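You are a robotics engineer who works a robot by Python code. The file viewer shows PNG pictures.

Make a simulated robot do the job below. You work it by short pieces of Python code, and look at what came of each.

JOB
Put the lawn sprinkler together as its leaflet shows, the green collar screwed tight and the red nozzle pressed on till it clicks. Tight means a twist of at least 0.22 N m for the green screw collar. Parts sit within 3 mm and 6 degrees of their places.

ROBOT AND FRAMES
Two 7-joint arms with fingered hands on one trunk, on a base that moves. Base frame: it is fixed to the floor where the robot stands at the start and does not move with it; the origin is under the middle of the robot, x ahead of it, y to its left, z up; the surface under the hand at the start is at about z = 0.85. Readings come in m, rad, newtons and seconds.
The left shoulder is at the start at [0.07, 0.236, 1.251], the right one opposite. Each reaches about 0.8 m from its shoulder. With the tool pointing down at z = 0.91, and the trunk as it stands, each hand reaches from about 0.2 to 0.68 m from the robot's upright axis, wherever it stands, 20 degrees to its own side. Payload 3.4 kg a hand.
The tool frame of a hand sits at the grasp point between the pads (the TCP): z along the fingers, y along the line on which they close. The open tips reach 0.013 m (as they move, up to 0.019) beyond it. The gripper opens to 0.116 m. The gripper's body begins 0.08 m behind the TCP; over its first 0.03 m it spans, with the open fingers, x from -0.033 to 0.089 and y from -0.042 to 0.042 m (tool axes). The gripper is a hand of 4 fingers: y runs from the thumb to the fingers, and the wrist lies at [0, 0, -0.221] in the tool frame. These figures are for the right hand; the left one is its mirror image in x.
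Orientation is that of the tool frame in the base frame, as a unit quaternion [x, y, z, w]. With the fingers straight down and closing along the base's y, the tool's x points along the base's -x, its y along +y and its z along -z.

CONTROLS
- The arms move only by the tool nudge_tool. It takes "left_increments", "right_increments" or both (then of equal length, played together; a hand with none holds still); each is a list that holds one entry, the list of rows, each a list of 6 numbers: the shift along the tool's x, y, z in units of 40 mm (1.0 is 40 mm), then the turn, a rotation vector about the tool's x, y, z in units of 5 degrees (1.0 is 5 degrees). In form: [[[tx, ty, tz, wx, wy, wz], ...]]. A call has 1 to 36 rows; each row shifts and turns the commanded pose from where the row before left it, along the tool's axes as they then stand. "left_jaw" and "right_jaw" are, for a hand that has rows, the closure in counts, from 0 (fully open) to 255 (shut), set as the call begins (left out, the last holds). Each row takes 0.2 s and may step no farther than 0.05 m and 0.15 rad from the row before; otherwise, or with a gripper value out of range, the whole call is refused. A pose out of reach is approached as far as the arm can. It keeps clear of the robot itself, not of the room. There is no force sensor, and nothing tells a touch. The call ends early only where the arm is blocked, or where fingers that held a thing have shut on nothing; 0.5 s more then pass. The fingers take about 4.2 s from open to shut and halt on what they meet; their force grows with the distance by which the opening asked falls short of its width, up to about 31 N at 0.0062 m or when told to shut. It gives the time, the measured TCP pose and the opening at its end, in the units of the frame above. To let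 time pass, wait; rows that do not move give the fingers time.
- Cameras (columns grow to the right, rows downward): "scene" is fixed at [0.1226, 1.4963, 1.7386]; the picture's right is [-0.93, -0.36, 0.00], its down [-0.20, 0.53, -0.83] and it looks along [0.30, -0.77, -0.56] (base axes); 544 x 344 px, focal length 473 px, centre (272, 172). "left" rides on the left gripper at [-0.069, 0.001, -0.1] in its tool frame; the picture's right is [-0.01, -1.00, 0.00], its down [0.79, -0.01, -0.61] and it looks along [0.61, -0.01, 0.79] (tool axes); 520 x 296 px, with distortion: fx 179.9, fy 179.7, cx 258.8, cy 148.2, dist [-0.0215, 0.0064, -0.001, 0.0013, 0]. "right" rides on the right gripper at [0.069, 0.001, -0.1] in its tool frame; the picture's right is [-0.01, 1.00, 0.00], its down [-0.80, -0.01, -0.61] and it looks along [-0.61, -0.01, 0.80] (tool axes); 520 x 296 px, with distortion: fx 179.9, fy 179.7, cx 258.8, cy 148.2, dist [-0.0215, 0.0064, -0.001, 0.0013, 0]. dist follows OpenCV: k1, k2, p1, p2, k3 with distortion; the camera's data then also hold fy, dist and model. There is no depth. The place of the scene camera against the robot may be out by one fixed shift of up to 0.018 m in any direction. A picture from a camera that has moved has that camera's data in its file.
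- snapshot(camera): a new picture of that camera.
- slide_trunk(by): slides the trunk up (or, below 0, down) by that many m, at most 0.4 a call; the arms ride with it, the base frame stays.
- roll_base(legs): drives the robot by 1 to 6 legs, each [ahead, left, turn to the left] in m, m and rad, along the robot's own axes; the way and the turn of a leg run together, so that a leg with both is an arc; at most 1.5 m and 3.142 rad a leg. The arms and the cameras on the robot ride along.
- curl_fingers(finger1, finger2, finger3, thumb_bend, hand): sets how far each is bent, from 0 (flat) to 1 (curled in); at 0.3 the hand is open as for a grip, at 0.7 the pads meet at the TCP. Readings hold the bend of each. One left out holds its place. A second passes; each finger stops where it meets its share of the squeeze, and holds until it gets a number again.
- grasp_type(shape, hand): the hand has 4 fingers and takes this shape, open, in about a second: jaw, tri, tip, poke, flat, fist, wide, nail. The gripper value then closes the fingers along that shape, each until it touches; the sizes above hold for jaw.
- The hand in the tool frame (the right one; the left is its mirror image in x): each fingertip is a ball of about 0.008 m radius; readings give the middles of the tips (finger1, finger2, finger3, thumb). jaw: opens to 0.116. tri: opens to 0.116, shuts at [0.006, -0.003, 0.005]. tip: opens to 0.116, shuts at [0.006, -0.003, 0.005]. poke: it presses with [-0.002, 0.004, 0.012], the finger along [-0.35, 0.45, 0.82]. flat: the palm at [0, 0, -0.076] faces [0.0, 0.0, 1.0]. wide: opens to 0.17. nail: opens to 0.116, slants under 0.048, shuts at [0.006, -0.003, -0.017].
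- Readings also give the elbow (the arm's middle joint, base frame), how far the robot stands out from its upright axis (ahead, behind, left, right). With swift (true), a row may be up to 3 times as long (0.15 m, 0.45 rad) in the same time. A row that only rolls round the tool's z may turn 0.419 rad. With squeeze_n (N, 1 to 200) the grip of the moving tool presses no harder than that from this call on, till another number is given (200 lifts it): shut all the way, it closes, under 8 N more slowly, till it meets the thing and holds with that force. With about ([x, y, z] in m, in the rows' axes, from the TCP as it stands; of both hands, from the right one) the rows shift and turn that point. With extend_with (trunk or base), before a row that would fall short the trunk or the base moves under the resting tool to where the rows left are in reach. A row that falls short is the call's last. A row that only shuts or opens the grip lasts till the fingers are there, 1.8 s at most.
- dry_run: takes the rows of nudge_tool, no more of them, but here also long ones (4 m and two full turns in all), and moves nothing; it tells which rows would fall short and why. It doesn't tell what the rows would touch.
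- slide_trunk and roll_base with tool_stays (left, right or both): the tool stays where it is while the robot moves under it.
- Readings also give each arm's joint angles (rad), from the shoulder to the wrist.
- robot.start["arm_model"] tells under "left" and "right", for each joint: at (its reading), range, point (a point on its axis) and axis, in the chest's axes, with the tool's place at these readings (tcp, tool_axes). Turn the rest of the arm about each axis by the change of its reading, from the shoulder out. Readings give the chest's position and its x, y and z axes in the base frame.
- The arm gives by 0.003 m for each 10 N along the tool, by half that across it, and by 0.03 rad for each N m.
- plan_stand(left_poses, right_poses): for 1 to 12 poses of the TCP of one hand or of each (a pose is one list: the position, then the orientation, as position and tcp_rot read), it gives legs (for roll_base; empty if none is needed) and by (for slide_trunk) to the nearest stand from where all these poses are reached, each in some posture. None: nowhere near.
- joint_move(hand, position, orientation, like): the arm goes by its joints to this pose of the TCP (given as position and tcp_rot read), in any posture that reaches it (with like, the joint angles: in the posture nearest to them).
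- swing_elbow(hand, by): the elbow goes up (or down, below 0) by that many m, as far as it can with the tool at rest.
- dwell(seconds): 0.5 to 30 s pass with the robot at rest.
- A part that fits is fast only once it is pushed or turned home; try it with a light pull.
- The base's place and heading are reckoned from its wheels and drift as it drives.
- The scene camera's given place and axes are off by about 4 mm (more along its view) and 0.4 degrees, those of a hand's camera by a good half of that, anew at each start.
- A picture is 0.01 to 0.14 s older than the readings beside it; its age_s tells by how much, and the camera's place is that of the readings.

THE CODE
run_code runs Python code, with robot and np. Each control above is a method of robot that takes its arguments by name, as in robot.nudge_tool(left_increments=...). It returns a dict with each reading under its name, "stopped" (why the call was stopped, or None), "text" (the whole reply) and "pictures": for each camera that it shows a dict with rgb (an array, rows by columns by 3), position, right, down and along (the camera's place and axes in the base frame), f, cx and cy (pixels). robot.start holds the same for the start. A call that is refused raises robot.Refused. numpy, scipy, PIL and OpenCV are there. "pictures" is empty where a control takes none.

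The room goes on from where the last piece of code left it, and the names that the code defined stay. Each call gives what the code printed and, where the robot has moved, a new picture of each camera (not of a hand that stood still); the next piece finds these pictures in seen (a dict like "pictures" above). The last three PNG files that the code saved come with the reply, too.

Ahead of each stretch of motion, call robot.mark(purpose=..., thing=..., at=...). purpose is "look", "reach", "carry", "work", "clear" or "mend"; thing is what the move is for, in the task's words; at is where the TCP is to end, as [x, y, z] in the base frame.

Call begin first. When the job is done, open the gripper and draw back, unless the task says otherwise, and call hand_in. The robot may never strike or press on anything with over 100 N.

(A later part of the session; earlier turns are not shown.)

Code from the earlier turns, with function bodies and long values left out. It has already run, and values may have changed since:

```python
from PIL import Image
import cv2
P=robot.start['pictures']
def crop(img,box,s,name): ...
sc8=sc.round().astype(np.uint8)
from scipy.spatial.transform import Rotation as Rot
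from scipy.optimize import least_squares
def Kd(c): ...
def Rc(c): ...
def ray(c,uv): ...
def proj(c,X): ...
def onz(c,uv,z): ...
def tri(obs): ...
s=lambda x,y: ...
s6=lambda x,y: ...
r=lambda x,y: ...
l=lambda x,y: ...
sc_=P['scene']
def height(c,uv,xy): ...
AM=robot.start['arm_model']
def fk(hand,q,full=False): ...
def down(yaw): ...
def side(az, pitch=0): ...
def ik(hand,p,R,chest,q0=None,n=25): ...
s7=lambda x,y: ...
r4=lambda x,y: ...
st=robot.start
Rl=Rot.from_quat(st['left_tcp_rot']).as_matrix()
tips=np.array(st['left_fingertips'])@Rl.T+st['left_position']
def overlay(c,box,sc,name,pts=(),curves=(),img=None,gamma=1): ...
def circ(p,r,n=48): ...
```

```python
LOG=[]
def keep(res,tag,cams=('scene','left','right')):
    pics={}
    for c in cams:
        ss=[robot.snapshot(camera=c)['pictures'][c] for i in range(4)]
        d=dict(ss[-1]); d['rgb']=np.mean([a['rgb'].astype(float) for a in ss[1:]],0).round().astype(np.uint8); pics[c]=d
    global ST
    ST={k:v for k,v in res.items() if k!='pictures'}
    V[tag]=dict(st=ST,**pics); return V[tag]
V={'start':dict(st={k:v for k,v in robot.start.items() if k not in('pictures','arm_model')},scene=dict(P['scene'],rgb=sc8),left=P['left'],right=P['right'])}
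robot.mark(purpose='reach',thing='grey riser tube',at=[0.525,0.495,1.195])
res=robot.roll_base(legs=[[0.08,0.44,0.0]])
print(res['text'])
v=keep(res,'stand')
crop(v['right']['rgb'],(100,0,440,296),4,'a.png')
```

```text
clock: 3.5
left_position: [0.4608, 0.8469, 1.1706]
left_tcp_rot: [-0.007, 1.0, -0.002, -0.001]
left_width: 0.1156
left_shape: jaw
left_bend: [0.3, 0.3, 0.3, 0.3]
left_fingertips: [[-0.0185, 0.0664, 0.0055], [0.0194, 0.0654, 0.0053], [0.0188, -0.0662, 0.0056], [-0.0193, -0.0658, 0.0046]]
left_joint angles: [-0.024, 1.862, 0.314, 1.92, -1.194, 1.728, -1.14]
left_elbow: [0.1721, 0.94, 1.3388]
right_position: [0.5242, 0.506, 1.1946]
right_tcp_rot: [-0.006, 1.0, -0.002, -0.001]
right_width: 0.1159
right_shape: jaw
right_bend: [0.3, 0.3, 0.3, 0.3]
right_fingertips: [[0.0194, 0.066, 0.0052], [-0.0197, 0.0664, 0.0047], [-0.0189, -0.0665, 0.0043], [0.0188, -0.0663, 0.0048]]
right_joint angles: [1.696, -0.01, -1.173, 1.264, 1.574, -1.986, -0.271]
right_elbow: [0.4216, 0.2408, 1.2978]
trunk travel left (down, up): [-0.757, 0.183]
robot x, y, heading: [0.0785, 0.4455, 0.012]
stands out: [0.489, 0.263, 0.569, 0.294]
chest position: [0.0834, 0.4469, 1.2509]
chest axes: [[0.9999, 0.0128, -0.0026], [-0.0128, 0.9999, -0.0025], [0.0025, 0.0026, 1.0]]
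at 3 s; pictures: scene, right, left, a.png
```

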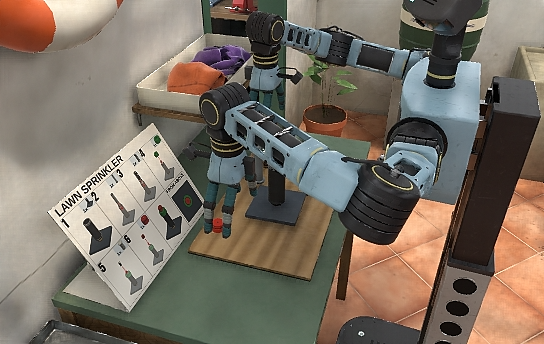

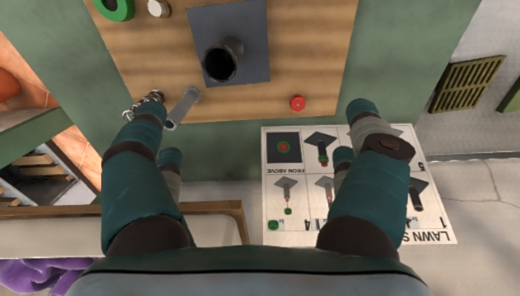

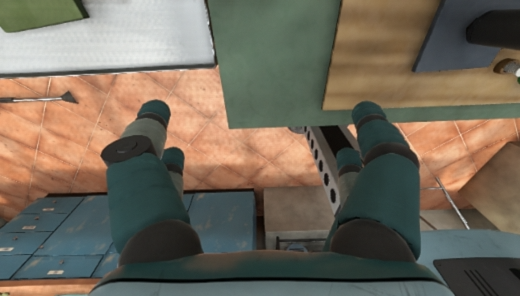

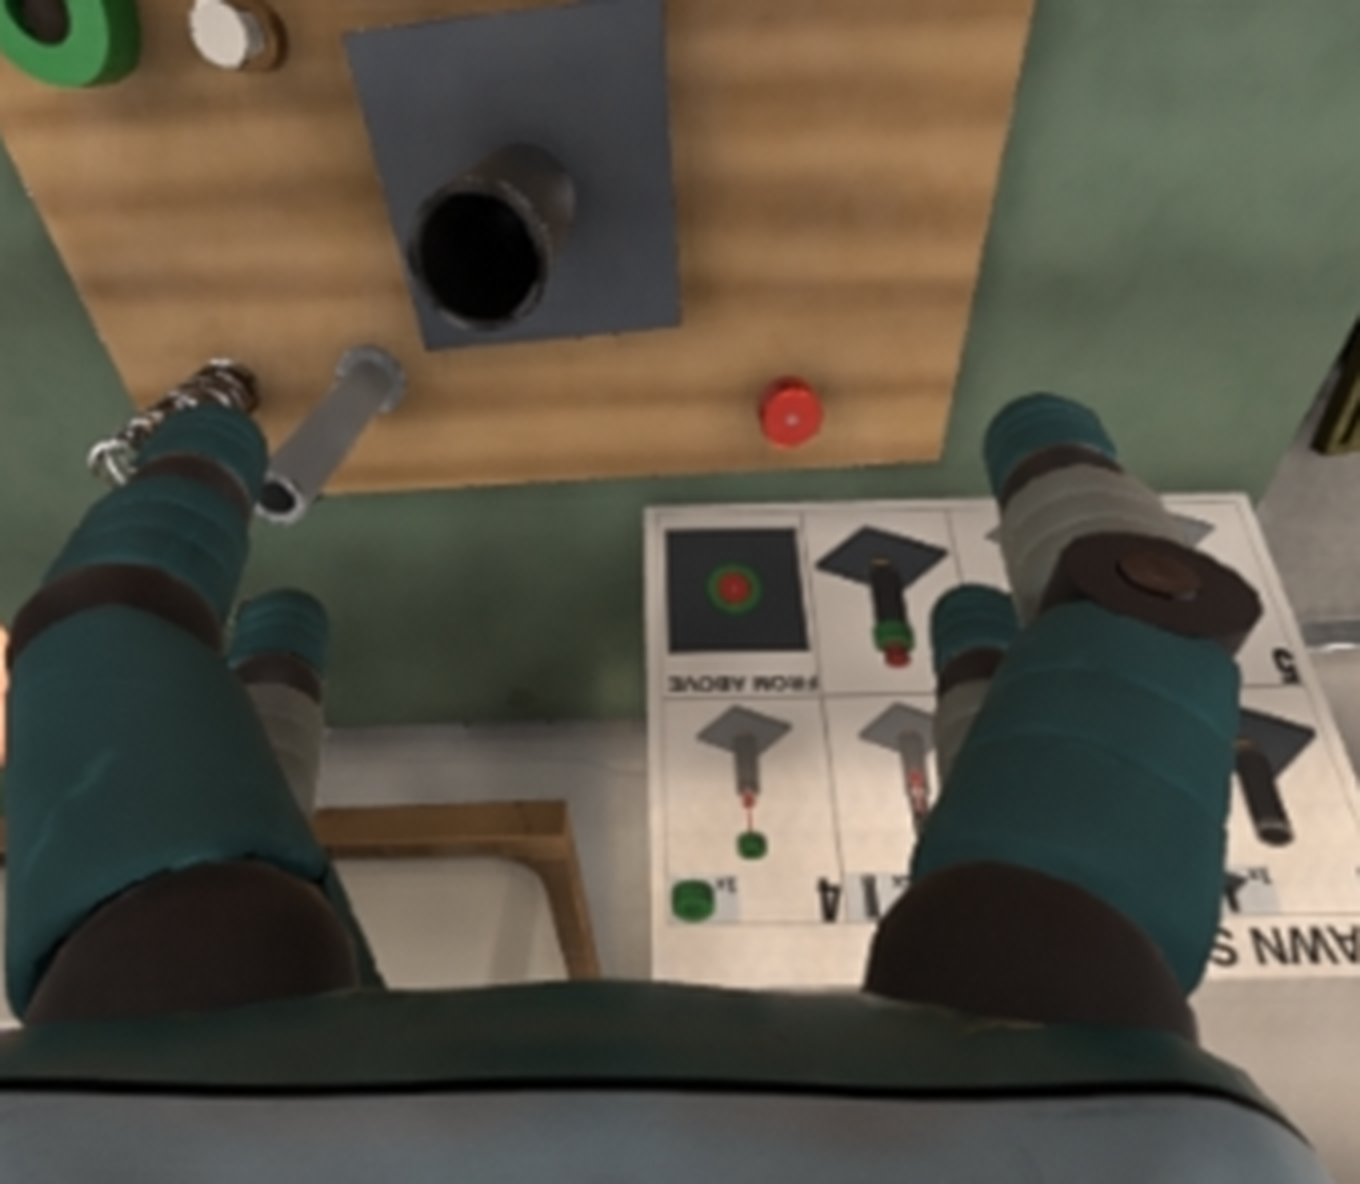

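```python
v=V['stand']
crop(v['right']['rgb'],(85,0,225,140),9,'a.png')
crop(v['right']['rgb'],(195,0,345,130),9,'b.png')
crop(v['left']['rgb'],(310,0,520,130),6,'c.png')
```

```text
at 3 s; pictures: a.png, b.png, c.png
```

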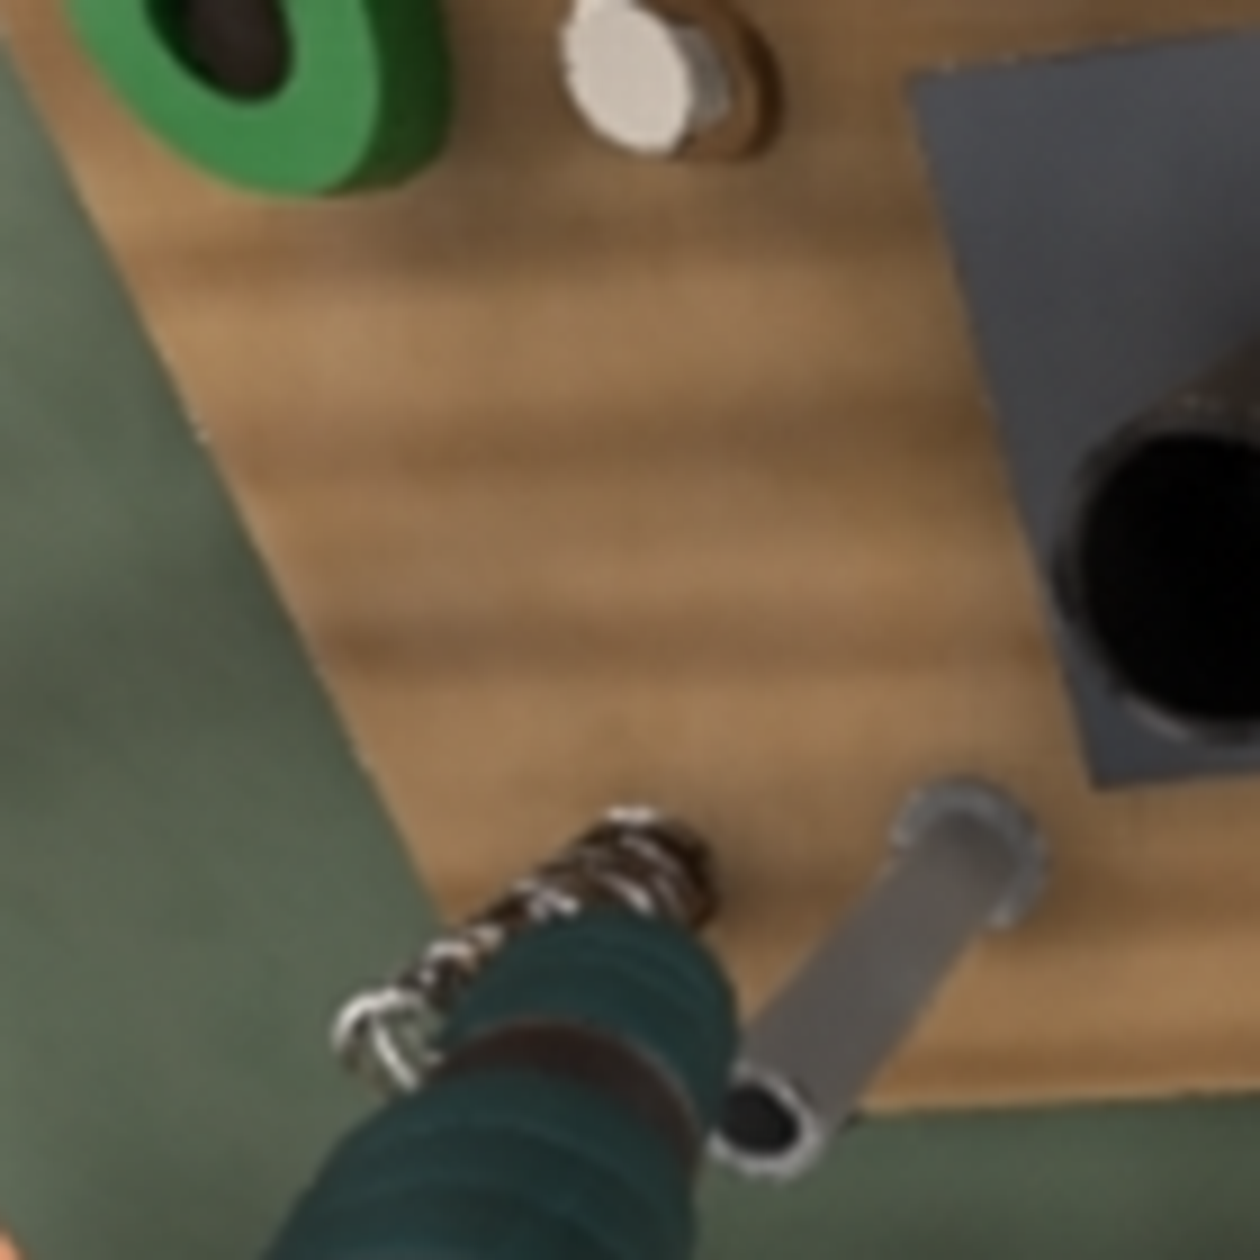

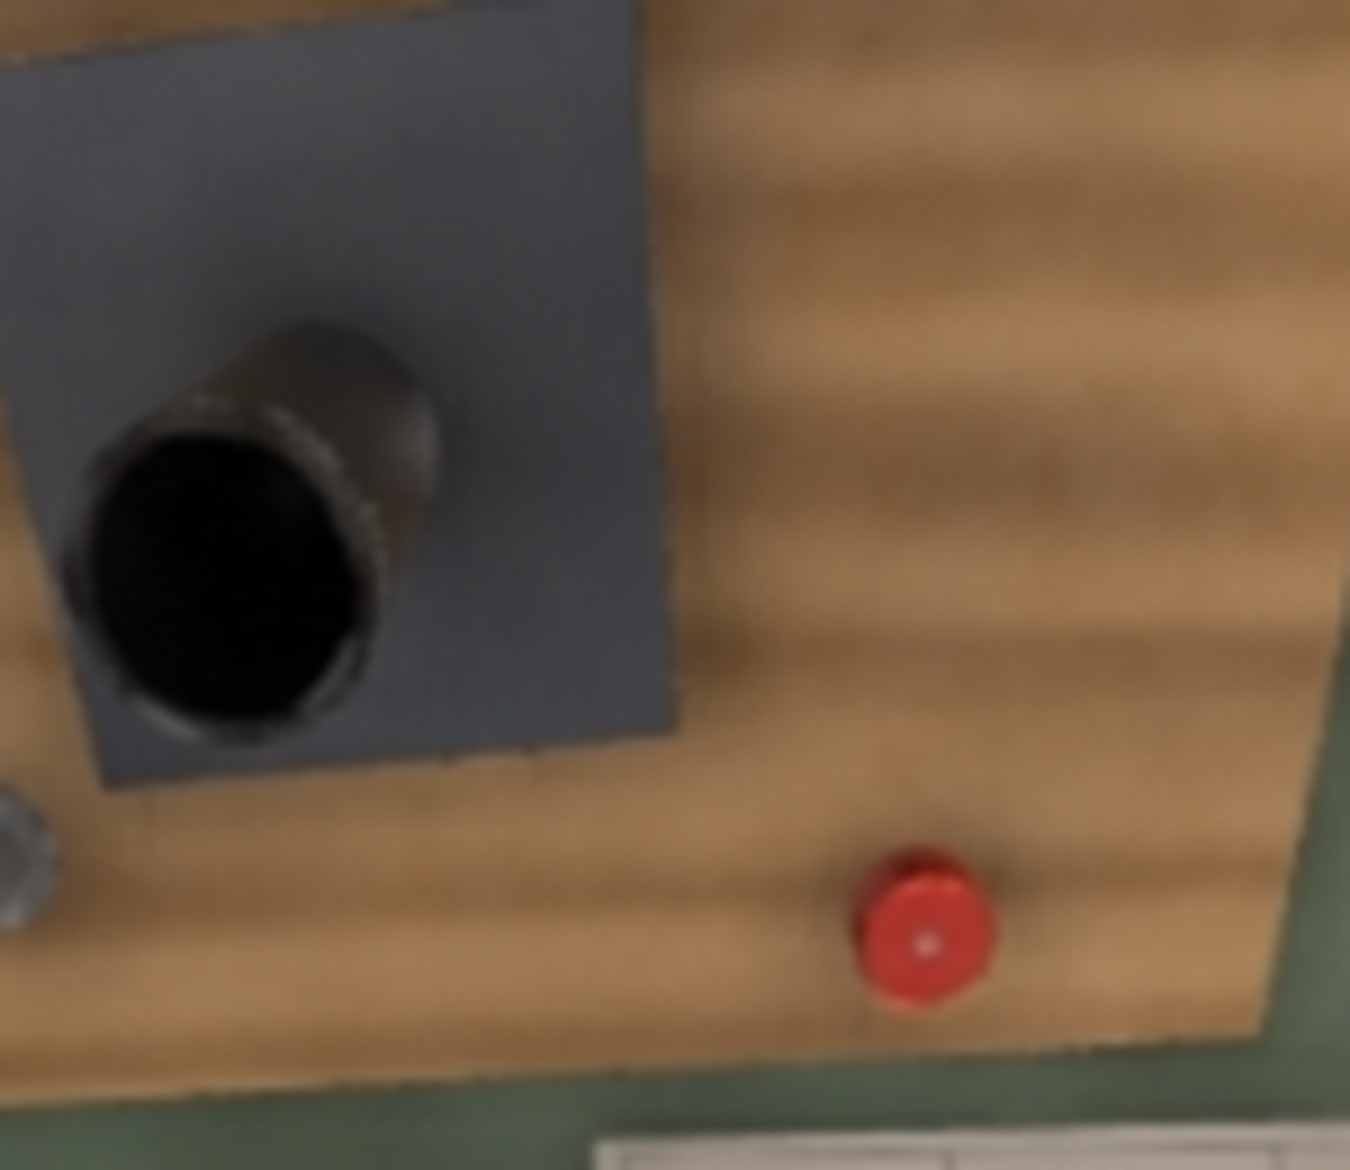

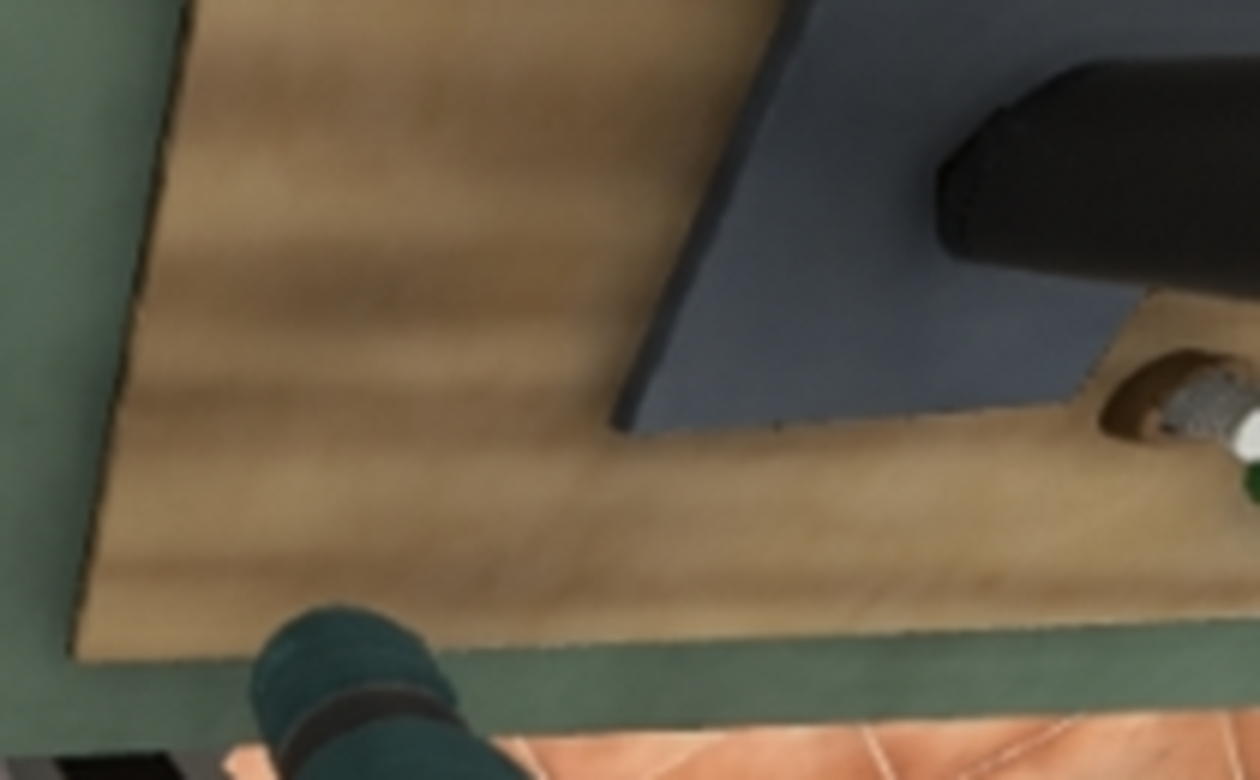

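```python
OBS=[]  # (view,cam,point,uv,sigma)
def add(view,cam,org,sc,d,sig=0.5):
    for k,(x,y) in d.items(): OBS.append((view,cam,k,np.array([org[0]+x/sc,org[1]+y/sc]),sig))
add('start','scene',(240,125),11,dict(collar=(897,472),filter=(787,585),body=(405,412),pl1=(727,745),pl3=(225,665),rtop=(195,170),rfl=(207,598)))
add('start','scene',(240,125),11,dict(stop=(300,115)),1.2)
add('start','scene',(185,120),6,dict(nozzle=(198,613),pl2=(660,620),pl4=(361,570),b1=(970,288),b2=(402,197),b3=(18,778),b4=(753,955)))
add('start','right',(290,0),5,dict(collar=(287,240),filter=(500,272),body=(1003,558),nozzle=(850,651),pl1=(578,262),pl2=(955,218),pl3=(474,576),pl4=(768,550),b1=(120,28),b2=(62,735),b3=(955,682)))
add('start','right',(290,0),5,dict(sbot=(205,622)),1.0)
add('start','left',(180,0),6,dict(collar=(1035,153),filter=(766,107),pl1=(595,103),pl2=(105,160),b1=(1140,387)))
add('stand','right',(85,0),9,dict(filter=(627,76),pl1=(912,76),pl3=(1094,790),rtop=(763,1120),rfl=(966,858)))
add('stand','right',(85,0),9,dict(sbot=(645,880),stop=(420,1055)),1.2)
add('stand','right',(195,0),9,dict(body=(226,579),pl4=(680,735),nozzle=(926,943),b3=(1259,1035)))
add('stand','left',(310,0),6,dict(pl2=(632,436),pl1=(1073,401),b4=(76,662)))
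# leaflet corners and shelf
add('start','scene',(40,115),6,dict(lf1=(1010,545),lf2=(537,1185),lf3=(45,585)),0.8)
add('stand','right',(100,0),4,dict(lf1=(644,507),lf2=(1246,493),sh=(566,801)),0.8)
add('start','scene',(120,20),7,dict(sh=(665,732)),0.8); add('start','right',(190,190),4,dict(sh=(1201,139)),0.8)
TIPOBS=[('start','left',0,np.array([290+25.0,40+87.3])),('start','left',1,np.array([290+39.2,40+89.8])),('start','left',2,np.array([290+52.0,40+67.8]))]
def adj(c,dp,dr,odo=None):
    R=Rc(c); U,_,Vt=np.linalg.svd(R); R=U@Vt
    p=np.array(c['position'])+R@dp; R=R@Rot.from_rotvec(dr).as_matrix()
    if odo is not None:
        Z=Rot.from_rotvec([0,0,odo[2]]).as_matrix(); p=Z@p+np.r_[odo[:2],0]; R=Z@R
    return dict(c,position=p,right=R[:,0],down=R[:,1],along=R[:,2])
PAR={}
def camof(view,cam,par=None):
    par=PAR if par is None else par
    m=par['m_'+cam].copy()
    if cam!='scene': m=m+par.get('v_'+view+cam,np.zeros(6))
    return adj(V[view][cam],m[:3],m[3:],par['odo'] if view=='start' and cam!='scene' else None)
EXTRA=[]
def bundle(verbose=True):
    pri={'m_scene':[.012]*3+[.006]*3,'m_left':[.0015]*3+[.004]*3,'m_right':[.0015]*3+[.004]*3,'odo':[.006,.008,.01]}
    cnt={}
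    for vw,cm,k,uv,sg in OBS:
        cnt.setdefault(k,[]).append((V[vw][cm],uv))
        if cm!='scene': pri['v_'+vw+cm]=[.0007]*3+[.0025]*3
    for k in pri: PAR.setdefault(k,np.zeros(len(pri[k])))
    for k,o in cnt.items():
        if k not in PAR and len(o)>1: PAR[k]=tri(o)[0]
    keys=list(PAR); sz=np.cumsum([0]+[len(PAR[k]) for k in keys])
    un=lambda x:{k:x[sz[i]:sz[i+1]] for i,k in enumerate(keys)}
    grp={}
    for o in OBS:
        if o[2] in PAR: grp.setdefault(o[:2],[]).append(o)
    def f(x,show=False):
        p=un(x); out=[p[k]/np.array(pri[k]) for k in pri]
        for (vw,cm),os in grp.items():
            e=proj(camof(vw,cm,p),np.array([p[o[2]] for o in os]))-np.array([o[3] for o in os])
            out.append((e/np.array([o[4] for o in os])[:,None]).ravel())
            if show:
                for o,ee in zip(os,e):
                    if np.abs(ee).max()>0.7: print('  res',vw,cm,o[2],ee.round(1))
        for vw,h,i,uv in TIPOBS:
            st=V[vw]['st']; X=Rot.from_quat(st[h+'_tcp_rot']).apply(st[h+'_fingertips'][i])+st[h+'_position']
            if vw=='start': X=Rot.from_rotvec([0,0,p['odo'][2]]).apply(X)+np.r_[p['odo'][:2],0]
            out.append((proj(camof(vw,'scene',p),X)[0]-uv)/0.8)
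        pl=np.array([p['pl%d'%i] for i in (1,2,3,4)]); b=np.array([p['b%d'%i] for i in (1,2,3,4)])
        out+= [(pl[:,2]-pl[:,2].mean())/.0002,(b[:,2]-b[:,2].mean())/.0002,(pl.mean(0)-p['body'])[:2]/.0003,(p['rtop']-p['rfl'])[:2]/.0003,(p['stop']-p['sbot'])[:2]/.0005,[(p['sbot'][2]-b[:,2].mean()-.002)/.002]]
        for e in EXTRA: out.append(e(p))
        return np.concatenate(out)
    o=least_squares(f,np.concatenate([PAR[k] for k in keys]),x_scale=0.001)
    PAR.update({k:v.copy() for k,v in un(o.x).items()})
    sd=un(np.sqrt(np.diag(np.linalg.pinv(o.jac.T@o.jac))))
    f(o.x,True); print('cost',o.cost,len(o.fun)-len(o.x))
    if verbose:
        for k in keys:
            if verbose is True or k in verbose: print(k,PAR[k],'+-',(sd[k]*1000).round(1))
bundle()
```

```text
res start scene stop [-0.1  0.8]
  res start right sbot [-1.1 -1.1]
  res start right sh [ 0.2 -0.7]
  res stand right sbot [ 0.8 -0.7]
  res stand right stop [0.2 1.1]
cost 15.35808920284041 70
m_scene [-0.0029 -0.0087  0.0035  0.0012  0.0005  0.0011] +- [4.6 4.2 7.2 3.3 3.4 3.1]
m_left [-0.0004  0.0007  0.0005 -0.0022 -0.0005  0.001 ] +- [1.3 1.3 1.3 3.2 2.8 3. ]
m_right [-0.0005  0.0008  0.0002  0.0015 -0.0018 -0.0003] +- [1.4 1.2 1.2 2.6 2.6 2.7]
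odo [0.0038 0.0058 0.0014] +- [2.1 2.8 3.5]
v_startright [ 0.0001  0.0001  0.0002 -0.0003 -0.0009 -0.0005] +- [0.7 0.7 0.7 2.1 2.1 2.2]
v_startleft [ 0.0001  0.      0.0001 -0.0003  0.0002  0.0006] +- [0.7 0.7 0.7 2.2 2.2 2.3]
v_standright [-0.0002  0.0001 -0.0002  0.0009  0.0002  0.0004] +- [0.7 0.7 0.7 2.2 2.2 2.2]
v_standleft [-0.0001  0.0001 -0.     -0.0005 -0.0004 -0.0002] +- [0.7 0.7 0.7 2.3 2.1 2.2]
collar [0.4382 0.2373 0.8895] +- [2.  2.9 2.4]
filter [0.4484 0.3208 0.9005] +- [1.8 2.5 2.2]
body [0.5148 0.4487 1.0206] +- [1.6 2.  1.7]
pl1 [0.4486 0.3676 0.8761] +- [1.7 2.3 2.3]
pl3 [0.5949 0.3825 0.8761] +- [1.9 2.4 2.3]
rtop [0.6172 0.3423 1.012 ] +- [2.4 3.  2.8]
rfl [0.6171 0.3423 0.8691] +- [2.4 3.  3.8]
stop [0.6227 0.2515 0.9782] +- [2.6 3.4 3.7]
nozzle [0.6344 0.598  0.8856] +- [2.1 2.  2.6]
pl2 [0.434  0.5149 0.8761] +- [1.6 1.9 2.3]
pl4 [0.5816 0.53   0.876 ] +- [1.8 2.  2.3]
b1 [0.3693 0.1656 0.8618] +- [2.2 3.2 2.5]
b2 [0.7058 0.1892 0.8618] +- [2.8 3.3 2.5]
b3 [0.6721 0.705  0.8618] +- [2.3 2.1 2.5]
b4 [0.336  0.6862 0.8618] +- [2.  1.8 2.5]
sbot [0.6228 0.2515 0.8658] +- [2.6 3.4 3. ]
lf1 [0.7127 0.5099 0.856 ] +- [3.5 3.  4.6]
lf2 [0.7004 0.9308 0.8536] +- [3.  3.1 3.5]
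sh [0.688  0.4774 1.1229] +- [2.4 2.1 1.6]
at 3 s; pictures: none, as the robot has not moved
```

```python
from scipy.ndimage import map_coordinates, gaussian_filter1d
def samp(img,uv): # uv in edge coordinates
    return np.stack([map_coordinates(img[...,k].astype(float),[uv[...,1]-.5,uv[...,0]-.5],order=3,mode='nearest') for k in range(3)],-1)
def edges(c,p,r,w=2.0,sign=0,ang=(0,360),n=60,chan=None,thr=1.0):
    a=np.radians(np.linspace(ang[0],ang[1],n,endpoint=False)); d=np.c_[np.cos(a),np.sin(a),0*a]; t=np.c_[-np.sin(a),np.cos(a),0*a]
    u=proj(c,p+r*d); ut=proj(c,p+r*d+1e-4*t)-u; uo=proj(c,p+(r+1e-4)*d)-u
    nn=np.c_[ut[:,1],-ut[:,0]]; nn/=np.linalg.norm(nn,axis=1)[:,None]; nn*=np.sign((nn*uo).sum(1))[:,None]
    ss=np.arange(-w,w+.01,.1); I=samp(c['rgb'],u[:,None]+ss[None,:,None]*nn[:,None])
    G=np.gradient(I,axis=1)*10
    g=np.linalg.norm(G,axis=2) if sign==0 else sign*(G@(np.ones(3)/3 if chan is None else np.array(chan)))
    g=gaussian_filter1d(g,3,axis=1,mode='nearest'); j=g.argmax(1)
    H,W=c['rgb'].shape[:2]
    ok=(j>0)&(j<len(ss)-1)&(g.max(1)>thr)&(u[:,0]>2)&(u[:,1]>2)&(u[:,0]<W-2)&(u[:,1]<H-2)
    return (u+ss[j][:,None]*nn)[ok]
def fitc(c,p,r,fixr=False,**kw):
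    p=np.array(p,float)
    for it in range(3):
        E=edges(c,p,r,**kw); X=np.array([onz(c,e,p[2]) for e in E])
        o=least_squares(lambda q:(np.linalg.norm(X[:,:2]-q[:2],axis=1)-(r if fixr else q[2]))*1000,np.r_[p[:2],r],loss='soft_l1',f_scale=0.3,x_scale=.001)
        p[:2]=o.x[:2]; r=r if fixr else o.x[2]
    return p,round(r,5),len(E),round(float(np.median(np.abs(o.fun))),2)
c1=camof('stand','right');c0=camof('start','right');cl=camof('start','left')
print('body in',fitc(c1,PAR['body'],.021,sign=1),fitc(c0,PAR['body'],.021,sign=1))
print('riser in',fitc(c1,PAR['rtop'],.009,sign=1,w=1.5),'out',fitc(c1,PAR['rtop'],.0125,sign=-1,w=1.5))
print('flange',fitc(c1,PAR['rfl'],.019,sign=1,chan=[1,0,-1]))
for c in (c0,cl):
    print('collar',fitc(c,PAR['collar'],.030,sign=-1,chan=[-1,1,0]),'hole',fitc(c,PAR['collar'],.0135,sign=1,chan=[-1,1,0]))
for c in (c0,cl,c1): print('filter',fitc(c,PAR['filter'],.012,sign=-1))
print('nozzle',fitc(c1,PAR['nozzle'],.019,sign=-1,chan=[1,-1,0]))
print(help(robot.nudge_tool),help(robot.dry_run))
```

```text
body in (array([0.5152, 0.4477, 1.0206]), np.float64(0.02131), 52, 0.58) (array([0.5154, 0.4479, 1.0206]), np.float64(0.02055), 48, 0.25)
riser in (array([0.6176, 0.3417, 1.012 ]), np.float64(0.00814), 55, 0.24) out (array([0.617 , 0.3406, 1.012 ]), np.float64(0.01324), 52, 0.37)
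flange (array([0.6167, 0.3422, 0.8691]), np.float64(0.02119), 50, 0.36)
collar (array([0.4385, 0.2372, 0.8895]), np.float64(0.02961), 52, 0.19) hole (array([0.4382, 0.237 , 0.8895]), np.float64(0.01307), 60, 0.21)
collar (array([0.4379, 0.2374, 0.8895]), np.float64(0.02963), 59, 0.19) hole (array([0.4379, 0.2379, 0.8895]), np.float64(0.01314), 60, 0.31)
filter (array([0.4484, 0.321 , 0.9005]), np.float64(0.01217), 60, 0.2)
filter (array([0.4479, 0.321 , 0.9005]), np.float64(0.0122), 60, 0.25)
filter (array([0.4485, 0.3207, 0.9005]), np.float64(0.01181), 45, 0.19)
nozzle (array([0.6333, 0.5979, 0.8856]), np.float64(0.01816), 60, 0.53)
Help on function call in module __main__:

call(**given)

Help on function call in module __main__:

call(**given)

None None
at 3 s; pictures: none, as the robot has not moved
```

```python
robot.mark(purpose='reach',thing='grey riser tube',at=[0.622,0.345,1.005])
res=robot.slide_trunk(by=0.08,tool_stays='both'); print(res['text'])
res=robot.grasp_type(shape='tri',hand='right'); print(res['text'])
v=keep(res,'tri')
```

```text
clock: 5.2
left_position: [0.4608, 0.845, 1.1708]
left_tcp_rot: [-0.007, 1.0, -0.001, -0.001]
left_width: 0.1156
left_shape: jaw
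left_bend: [0.3, 0.3, 0.3, 0.3]
left_fingertips: [[-0.0185, 0.0664, 0.0055], [0.0194, 0.0654, 0.0053], [0.0188, -0.0662, 0.0056], [-0.0193, -0.0658, 0.0046]]
left_joint angles: [-0.038, 1.696, 0.178, 2.021, -1.396, 1.641, -1.1]
left_elbow: [0.1746, 0.9514, 1.37]
right_position: [0.5247, 0.5024, 1.1963]
right_tcp_rot: [-0.006, 1.0, -0.001, -0.001]
right_width: 0.1159
right_shape: jaw
right_bend: [0.3, 0.3, 0.3, 0.3]
right_fingertips: [[0.0194, 0.066, 0.0052], [-0.0197, 0.0664, 0.0047], [-0.0189, -0.0665, 0.0043], [0.0188, -0.0663, 0.0048]]
right_joint angles: [1.545, 0.052, -1.265, 1.401, 1.491, -1.866, -0.237]
right_elbow: [0.4311, 0.2238, 1.3302]
trunk travel left (down, up): [-0.837, 0.103]
robot x, y, heading: [0.0785, 0.4455, 0.012]
stands out: [0.487, 0.263, 0.576, 0.296]
chest position: [0.0856, 0.446, 1.3299]
chest axes: [[0.9999, 0.0128, -0.0024], [-0.0128, 0.9999, -0.0017], [0.0024, 0.0017, 1.0]]
clock: 6.1
left_position: [0.461, 0.8453, 1.1711]
left_tcp_rot: [-0.007, 1.0, -0.001, -0.001]
left_width: 0.1156
left_shape: jaw
left_bend: [0.3, 0.3, 0.3, 0.3]
left_fingertips: [[-0.0185, 0.0664, 0.0055], [0.0194, 0.0654, 0.0053], [0.0188, -0.0662, 0.0056], [-0.0193, -0.0658, 0.0046]]
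left_joint angles: [-0.037, 1.695, 0.178, 2.021, -1.398, 1.642, -1.101]
left_elbow: [0.1746, 0.9514, 1.37]
right_position: [0.5248, 0.5024, 1.1967]
right_tcp_rot: [-0.006, 1.0, -0.001, -0.001]
right_width: 0.1159
right_shape: tri
right_bend: [0.3, 0.3, 0.3, 0.3]
right_fingertips: [[0.0194, 0.066, 0.0052], [-0.0197, 0.0664, 0.0047], [-0.0189, -0.0665, 0.0043], [0.0188, -0.0663, 0.0048]]
right_joint angles: [1.546, 0.052, -1.264, 1.401, 1.491, -1.868, -0.237]
right_elbow: [0.4311, 0.2238, 1.3302]
trunk travel left (down, up): [-0.837, 0.103]
robot x, y, heading: [0.0785, 0.4455, 0.012]
stands out: [0.487, 0.263, 0.576, 0.296]
chest position: [0.0856, 0.446, 1.3297]
chest axes: [[0.9999, 0.0128, -0.0025], [-0.0128, 0.9999, -0.0017], [0.0025, 0.0018, 1.0]]
at 6 s; pictures: scene
```

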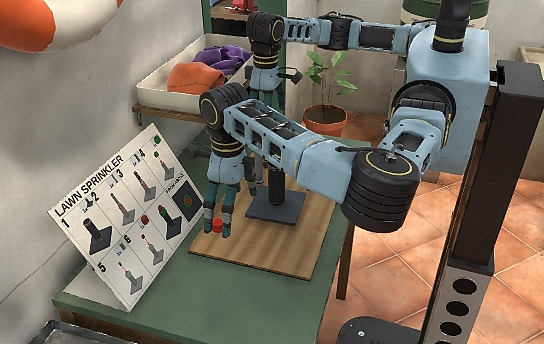

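```python
from scipy.spatial.transform import Slerp
from scipy.interpolate import PchipInterpolator
def pose(h,st=None):
    st=ST if st is None else st
    return np.array(st[h+'_position']),Rot.from_quat(st[h+'_tcp_rot']).as_matrix()
def posefine(h,tag):  # orientation from the camera data (more digits)
    p,R=pose(h,V[tag]['st']); U,_,Vt=np.linalg.svd(Rc(V[tag][h])@MOUNT[h].T); return p,U@Vt
MOUNT={h:Rot.from_matrix([pose(h,V[t]['st'])[1].T@Rc(V[t][h]) for t in V]).mean().as_matrix() for h in('left','right')}
def path(wps,n=None,step=0.035,astep=0.11,ease=True,blend=0.02):
    ps=np.array([w[0] for w in wps],float); Rs=Rot.from_matrix([w[1] for w in wps])
    d=[max(np.linalg.norm(ps[i+1]-ps[i])/step,(Rs[i].inv()*Rs[i+1]).magnitude()/astep,1e-6) for i in range(len(ps)-1)]
    u=np.r_[0,np.cumsum(d)]
    if n is None: n=max(2,int(np.ceil(u[-1]+(1.5 if ease else 0))))
    w=np.ones(n)
    if ease and n>=4: w[0]=w[-1]=.4; w[1]=w[-2]=.85
    s=np.r_[0,np.cumsum(w)]/w.sum()*u[-1]; s=np.clip(s,0,u[-1])
    lin=lambda s:np.array([np.interp(s,u,ps[:,k]) for k in range(3)]).T
    out=[]
    for si in s:
        b=min(blend/step,si,u[-1]-si); out.append(lin(np.linspace(si-b,si+b,11)).mean(0))
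    return list(zip(out,Slerp(u,Rs)(s).as_matrix()))
def rows(pp):
    return [[*map(float,R0.T@(p1-p0)/0.04),*map(float,Rot.from_matrix(R0.T@R1).as_rotvec()/np.radians(5))] for (p0,R0),(p1,R1) in zip(pp[:-1],pp[1:])]
def brief(res,hs=('left','right')):
    print('t',res['clock'],'stopped',res['stopped'],'chest',res['chest position'])
    for h in hs:
        p,R=pose(h,res); print(h,p,'z',R[:,2],'y',R[:,1],'w',res[h+'_width'],'bend',res[h+'_bend'],'\n  q',res[h+'_joint angles'],'elbow',res[h+'_elbow'],'\n  tips',res[h+'_fingertips'])
B=PAR['body'].copy()
AZ=-65; RL=side(AZ)
pl=np.r_[B[:2],1.02]-0.10*RL[:,2]
L=path([posefine('left','tri'),(pl,RL)],astep=0.13); n=len(L)-1
Rr=path([posefine('right','tri'),(np.array([0.625,0.343,1.055]),down(0))],n=n)
print(n,pl)
print(robot.dry_run(left_increments=[rows(L)],right_increments=[rows(Rr)])['text'])
def track(h,pp,q=None,chest=None):
    q=np.array(ST[h+'_joint angles'] if q is None else q); ch=np.array(ST['chest position']); C=np.array(ST['chest axes']).T; rg=np.array(AM[h]['range']); out=[]
    for p,R in pp:
        q0=q.copy()
        def f(q):
            T,A=fk(h,q); return np.r_[(C@T+ch-p)*50,Rot.from_matrix(C@A@R.T).as_rotvec()*10,(q-q0)*.1]
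        q=least_squares(f,np.clip(q,rg[:,0]+1e-4,rg[:,1]-1e-4),bounds=(rg[:,0],rg[:,1])).x; out.append((q,C@fk(h,q,True)[2][3]+ch))
    return out
for (p,R),(q,e) in list(zip(L,track('left',L)))[::2]: print(p,'wrist',p-0.221*R[:,2],q.round(2),e.round(2))
```

```text
16 [0.4725 0.5394 1.02  ]
left hand would fall short: row 15, 16 (row 15: joint 7 at its end (1 is at the shoulder); short by 0.014 m and 0.07 rad; another posture of the arm reaches the last pose; with extend_with the robot looks for a place from which the rows are in reach)
left fingertips at the last pose, as now bent (base frame): [[0.532, 0.562, 1.04], [0.533, 0.562, 1.002], [0.413, 0.506, 1.002], [0.413, 0.506, 1.04]]
right fingertips at the last pose, as now bent (base frame): [[0.605, 0.41, 1.049], [0.643, 0.41, 1.049], [0.643, 0.278, 1.049], [0.605, 0.278, 1.049]]
[0.461  0.8453 1.1711] wrist [0.4617 0.8459 1.3921] [-0.05  1.71  0.18  2.01 -1.39  1.63 -1.11] [0.18 0.95 1.37]
[0.462  0.8189 1.1581] wrist [0.4369 0.837  1.3769] [-0.09  1.39  0.34  2.13 -1.58  1.74 -1.13] [0.17 0.95 1.29]
[0.4636 0.7767 1.1372] wrist [0.4014 0.8259 1.3435] [-0.24  1.11  0.49  2.29 -1.72  1.66 -1.25] [0.15 0.93 1.22]
[0.4652 0.7345 1.1164] wrist [0.3734 0.8168 1.2998] [-0.37  0.88  0.52  2.4  -1.82  1.49 -1.45] [0.11 0.9  1.17]
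[0.4668 0.6923 1.0955] wrist [0.3547 0.8075 1.2473] [-0.49  0.69  0.47  2.44 -1.85  1.28 -1.72] [0.08 0.86 1.14]
[0.4683 0.6501 1.0747] wrist [0.3467 0.7957 1.1881] [-0.55  0.54  0.35  2.38 -1.79  1.08 -2.09] [0.05 0.83 1.12]
[0.4699 0.6079 1.0539] wrist [0.3501 0.7796 1.1246] [-0.53  0.4   0.21  2.24 -1.63  1.   -2.53] [0.05 0.79 1.1 ]
[0.4715 0.5657 1.033 ] wrist [0.3647 0.7573 1.0599] [-0.45  0.26  0.11  2.03 -1.44  1.06 -2.97] [0.06 0.75 1.08]
[0.4725 0.5394 1.02  ] wrist [0.3791 0.7396 1.02  ] [-0.35  0.05  0.15  1.95 -1.57  1.28 -3.  ] [0.08 0.7  1.06]
at 6 s; pictures: scene
```

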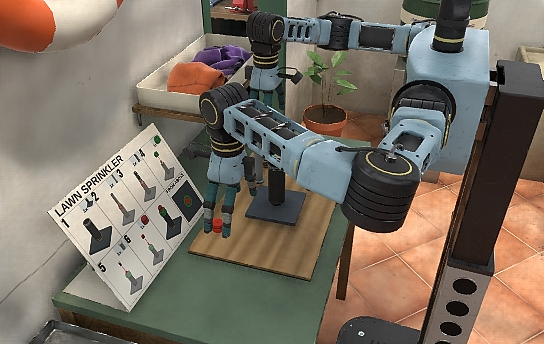

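```python
for az,pit in [(-30,0),(-40,0),(-50,0),(-50,10),(-65,10),(-80,0)]:
    RL=side(az,pit); pl=np.r_[B[:2],1.02]-0.10*side(az)[:,2]
    L=path([posefine('left','tri'),(pl,RL)],astep=0.13); L2=path([(pl,RL),(np.r_[B[:2],0.95],RL)])
    print(az,pit,len(L)-1,robot.dry_run(left_increments=[rows(L)+rows(L2)])['text'].split('\n')[0][:200])
    tr=track('left',L+L2[1:]); print('   ',tr[len(L)-1][0].round(2),tr[len(L)-1][1].round(2),tr[-1][0].round(2),tr[-1][1].round(2))
```

```text
-30 0 15 left hand would fall short: row 5, 6, 7, 8, 9, 10, 11, 12, 13, 14, 15 (row 5: joint 4 at its end (1 is at the shoulder); short by 0.014 m and 0.07 rad; another posture of the arm reaches the last pose
    [ 0.88  0.79 -2.23  2.14 -1.3  -1.35 -2.65] [0.3  0.86 1.18] [ 0.84  0.49 -2.1   1.65 -1.19 -1.23 -2.45] [0.33 0.79 1.15]
-40 0 15 left hand would fall short: row 6, 7, 8, 9, 10, 11, 12, 13, 14, 15 (row 6: joint 4 at its end (1 is at the shoulder); short by 0.028 m and 0.122 rad; another posture of the arm reaches the last pose; 
    [ 1.01  0.92 -2.29  2.12 -1.45 -1.14 -2.45] [0.29 0.89 1.22] [ 0.92  0.54 -2.15  1.64 -1.33 -1.09 -2.3 ] [0.33 0.8  1.17]
-50 0 16 left hand would fall short: row 7, 8, 9, 10, 11, 12, 13, 14, 15 (row 7: joint 4 at its end (1 is at the shoulder); short by 0.024 m and 0.122 rad; another posture of the arm reaches the last pose; wit
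    [-0.62  0.22 -0.06  2.17 -1.57  0.72 -3.  ] [0.02 0.74 1.1 ] [-0.24  0.31 -0.48  1.8  -1.57  0.34 -3.  ] [0.11 0.75 1.07]
-50 10 14 left hand would fall short: row 6, 7, 8, 9, 10, 11, 12 (row 6: joint 4 at its end (1 is at the shoulder); short by 0.009 m and 0.035 rad; another posture of the arm reaches the last pose; with extend_
    [-0.64  0.29 -0.09  2.19 -1.62  0.66 -2.99] [0.01 0.75 1.1 ] [-0.21  0.35 -0.51  1.78 -1.57  0.33 -3.  ] [0.12 0.76 1.07]
-65 10 15 left hand would fall short: row 17, 18, 19, 20 (row 17: joint 7 at its end (1 is at the shoulder); short by 0.027 m and 0.0 rad; another posture of the arm reaches the last pose; with extend_with the 
    [-0.38  0.29  0.02  2.   -1.52  1.06 -3.  ] [0.08 0.76 1.08] [-0.11  0.31 -0.4   1.7  -1.57  0.72 -3.  ] [0.14 0.75 1.06]
-80 0 17 left hand would fall short: row 16, 17, 18, 19, 20, 21, 22 (row 16: joint 7 at its end (1 is at the shoulder); short by 0.009 m and 0.07 rad; another posture of the arm reaches the last pose; with ext
    [-0.06  0.05  0.2   1.68 -1.57  1.6  -3.  ] [0.16 0.7  1.06] [-0.01  0.17 -0.24  1.55 -1.57  1.15 -3.  ] [0.17 0.72 1.06]
at 6 s; pictures: scene
```

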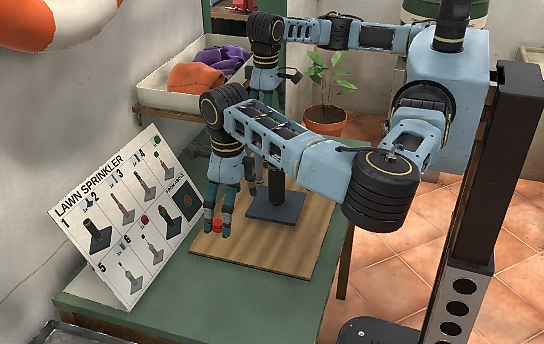

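```python
q0=np.array(ST['left_joint angles']); ch=np.array(ST['chest position']); C=np.array(ST['chest axes']).T
for az in (-60,):
  RL=side(az); pl=np.r_[B[:2],1.02]-0.10*RL[:,2]
  for guess in ([-0.4,0.5,-0.3,2.0,1.9,-1.0,-0.1],[-0.4,0.9,-0.6,2.0,2.3,-1.0,-0.6],[0.0,1.2,-1.2,2.0,-2.6,-0.9,-1.6],[0.5,1.2,-1.7,2.0,-2.0,-0.9,-2.0],[0.0,1.2,-1.2,2.0,0.3,0.9,1.6]):
    q,e=track('left',[(pl,RL)]*2,q=guess)[-1]
    print(az,q.round(2),'elbow',e.round(2),'hold',track('left',path([(pl,RL),(np.r_[B[:2],0.95],RL)]),q=q)[-1][0].round(2))
    for t in np.linspace(0,1,7):
        T,A=fk('left',q0+(q-q0)*t); print('    ',(C@T+ch).round(3),(C@A)[:,2].round(2))
```

```text
-60 [-0.46  0.38 -0.09  1.94  1.99 -0.85 -0.18] elbow [0.06 0.78 1.09] hold [-0.18  0.14 -0.27  1.52  1.92 -0.82 -0.37]
     [0.46  0.844 1.173] [ 0.  0. -1.]
     [0.478 0.687 1.183] [ 0.07 -0.78 -0.62]
     [0.539 0.656 1.262] [ 0.39 -0.92  0.07]
     [0.613 0.729 1.241] [ 0.8  -0.52  0.3 ]
     [0.625 0.757 1.099] [ 0.96 -0.27 -0.06]
     [0.556 0.66  0.983] [ 0.78 -0.53 -0.34]
     [0.465 0.535 1.02 ] [ 0.5  -0.87 -0.  ]
-60 [-0.37  0.72 -0.35  1.94  2.47 -0.6  -0.48] elbow [0.1  0.85 1.12] hold [-0.06  0.39 -0.57  1.52  2.36 -0.61 -0.57]
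     [0.46  0.844 1.173] [ 0.  0. -1.]
     [0.459 0.684 1.185] [-0.01 -0.78 -0.62]
     [0.517 0.644 1.265] [ 0.28 -0.96  0.07]
     [0.602 0.707 1.248] [ 0.73 -0.61  0.31]
     [0.622 0.732 1.108] [ 0.93 -0.37 -0.03]
     [0.552 0.646 0.992] [ 0.74 -0.59 -0.31]
     [0.465 0.535 1.02 ] [ 0.5  -0.87 -0.  ]
-60 [ 0.26  1.13 -1.19  1.94 -2.63 -0.55 -1.4 ] elbow [0.19 0.92 1.2 ] hold [ 0.38  0.69 -1.28  1.52 -2.71 -0.53 -1.38]
     [0.46  0.844 1.173] [ 0.  0. -1.]
     [0.516 0.842 1.108] [ 0.24 -0.06 -0.97]
     [0.559 0.823 1.056] [ 0.46 -0.14 -0.88]
     [0.583 0.779 1.018] [ 0.62 -0.26 -0.74]
     [0.58  0.707 0.997] [ 0.71 -0.45 -0.54]
     [0.542 0.619 0.998] [ 0.68 -0.68 -0.29]
     [0.465 0.535 1.02 ] [ 0.5  -0.87 -0.  ]
-60 [ 0.76  1.15 -1.78  1.94 -2.26 -0.68 -1.66] elbow [0.24 0.92 1.23] hold [ 0.7   0.7  -1.73  1.52 -2.2  -0.67 -1.69]
     [0.46  0.844 1.173] [ 0.  0. -1.]
     [0.511 0.831 1.105] [ 0.22 -0.12 -0.97]
     [0.551 0.799 1.05 ] [ 0.42 -0.24 -0.87]
     [0.573 0.745 1.012] [ 0.58 -0.37 -0.73]
     [0.569 0.672 0.995] [ 0.66 -0.54 -0.52]
     [0.533 0.596 0.999] [ 0.63 -0.72 -0.28]
     [0.465 0.535 1.02 ] [ 0.5  -0.87 -0.  ]
-60 [ 0.19  1.11 -1.11  1.94  0.45  0.54  1.79] elbow [0.19 0.92 1.19] hold [ 0.34  0.68 -1.23  1.52  0.35  0.52  1.81]
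     [0.46  0.844 1.173] [ 0.  0. -1.]
     [0.437 0.758 1.126] [-0.12 -0.44 -0.89]
     [0.425 0.68  1.117] [-0.15 -0.78 -0.6 ]
     [0.432 0.624 1.123] [-0.05 -0.96 -0.26]
     [0.453 0.589 1.118] [ 0.14 -0.99  0.  ]
     [0.471 0.564 1.084] [ 0.36 -0.93  0.09]
     [0.465 0.535 1.02 ] [ 0.5  -0.87 -0.  ]
at 6 s; pictures: none, as the robot has not moved
```

```python
AZ=-60; RL=side(AZ); pl=np.r_[B[:2],1.02]-0.10*RL[:,2]
def jpath(h,start,end,q0,q1,n):
    w=np.ones(n); w[0]=w[-1]=.4; w[1]=w[-2]=.85; s=np.r_[0,np.cumsum(w)]/w.sum()
    ch=np.array(ST['chest position']); C=np.array(ST['chest axes']).T
    F=[fk(h,q0+(q1-q0)*t) for t in s]; F=[(C@T+ch,Rot.from_matrix(C@A).as_matrix()) for T,A in F]
    e=[(a[0]-b[0],Rot.from_matrix(a[1]@b[1].T).as_rotvec()) for a,b in((start,F[0]),(end,F[-1]))]
    return [(p+e[0][0]*(1-t)+e[1][0]*t,Rot.from_rotvec(e[0][1]*(1-t)+e[1][1]*t).as_matrix()@R) for (p,R),t in zip(F,s)]
for guess in ([0.26,1.13,-1.19,1.94,-2.63,-0.55,-1.4],[0.76,1.15,-1.78,1.94,-2.26,-0.68,-1.66]):
    q1=track('left',[(pl,RL)]*2,q=guess)[-1][0]
    L=jpath('left',posefine('left','tri'),(pl,RL),q0,q1,17); L2=path([(pl,RL),(np.r_[B[:2],0.95],RL)])
    print(np.linalg.norm(np.array(rows(L))[:,3:],axis=1).max()*.0873,robot.dry_run(left_increments=[rows(L)+rows(L2)])['text'])
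```

```text
0.15433531817880278 left hand would fall short: row 13, 14, 15, 16, 17, 18, 19, 20, 21, 22 (row 13: joint 1, 2 at its end (1 is at the shoulder); short by 0.028 m and 0.105 rad; another posture of the arm reaches the last pose; with extend_with the robot looks for a place from which the rows are in reach)
left fingertips at the last pose, as now bent (base frame): [[0.572, 0.476, 0.97], [0.572, 0.477, 0.932], [0.458, 0.411, 0.932], [0.458, 0.411, 0.97]]
0.13856630762788377 left hand would fall short: row 15, 16, 17, 18, 19, 20, 21, 22 (row 15: joint 7 at its end (1 is at the shoulder); short by 0.003 m and 0.017 rad; another posture of the arm reaches the last pose; with extend_with the robot looks for a place from which the rows are in reach)
left fingertips at the last pose, as now bent (base frame): [[0.572, 0.477, 0.971], [0.573, 0.477, 0.933], [0.458, 0.411, 0.932], [0.458, 0.411, 0.97]]
at 6 s; pictures: scene
```

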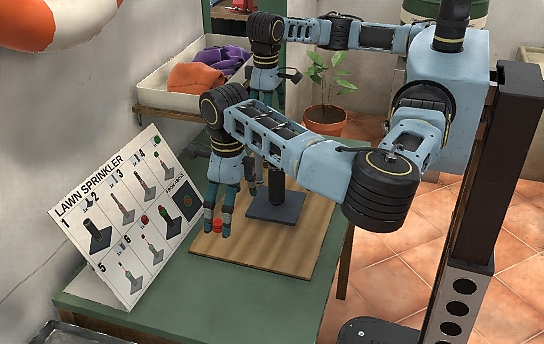

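```python
CMD={}
def go(h,wps,jaw=None,n=None,start=None,dry=False,extra={},tail=0,**kw):
    st=start if start is not None else pose(h)
    pp=path([st]+[(np.array(p,float),R) for p,R in wps],n=n,**kw)
    a={h+'_increments':[rows(pp)+[[0.]*6]*tail]}
    t=robot.dry_run(**a)['text']
    if dry or 'would fall short' in t: print(len(pp)-1,t); return None
    if jaw is not None: a[h+'_jaw']=int(jaw)
    res=robot.nudge_tool(**a,**extra); CMD[h]=pp[-1]
    global ST
    ST={k:v for k,v in res.items() if k!='pictures'}
    brief(res,(h,)); return res
robot.mark(purpose='reach',thing='grey riser tube',at=[0.625,0.343,1.055])
res=go('right',[((0.625,0.343,1.055),down(0))],jaw=140,n=12)
v=keep(res,'r1')
crop(v['right']['rgb'],(130,0,390,230),5,'a.png')
```

```text
t 9.7 stopped None chest [0.0841, 0.4442, 1.331]
right [0.6248 0.344  1.0545] z [-0.004  0.002 -1.   ] y [-0.004  1.     0.002] w 0.0525 bend [0.52, 0.52, 0.52, 0.51] 
  q [1.37, 0.435, -1.443, 1.333, 1.386, -1.569, -0.675] elbow [0.4087, 0.1219, 1.2853] 
  tips [[0.0189, 0.0336, 0.0033], [-0.0187, 0.0344, 0.0038], [-0.0183, -0.0345, 0.0044], [0.019, -0.0347, 0.0047]]
at 10 s; pictures: scene, right, a.png
```

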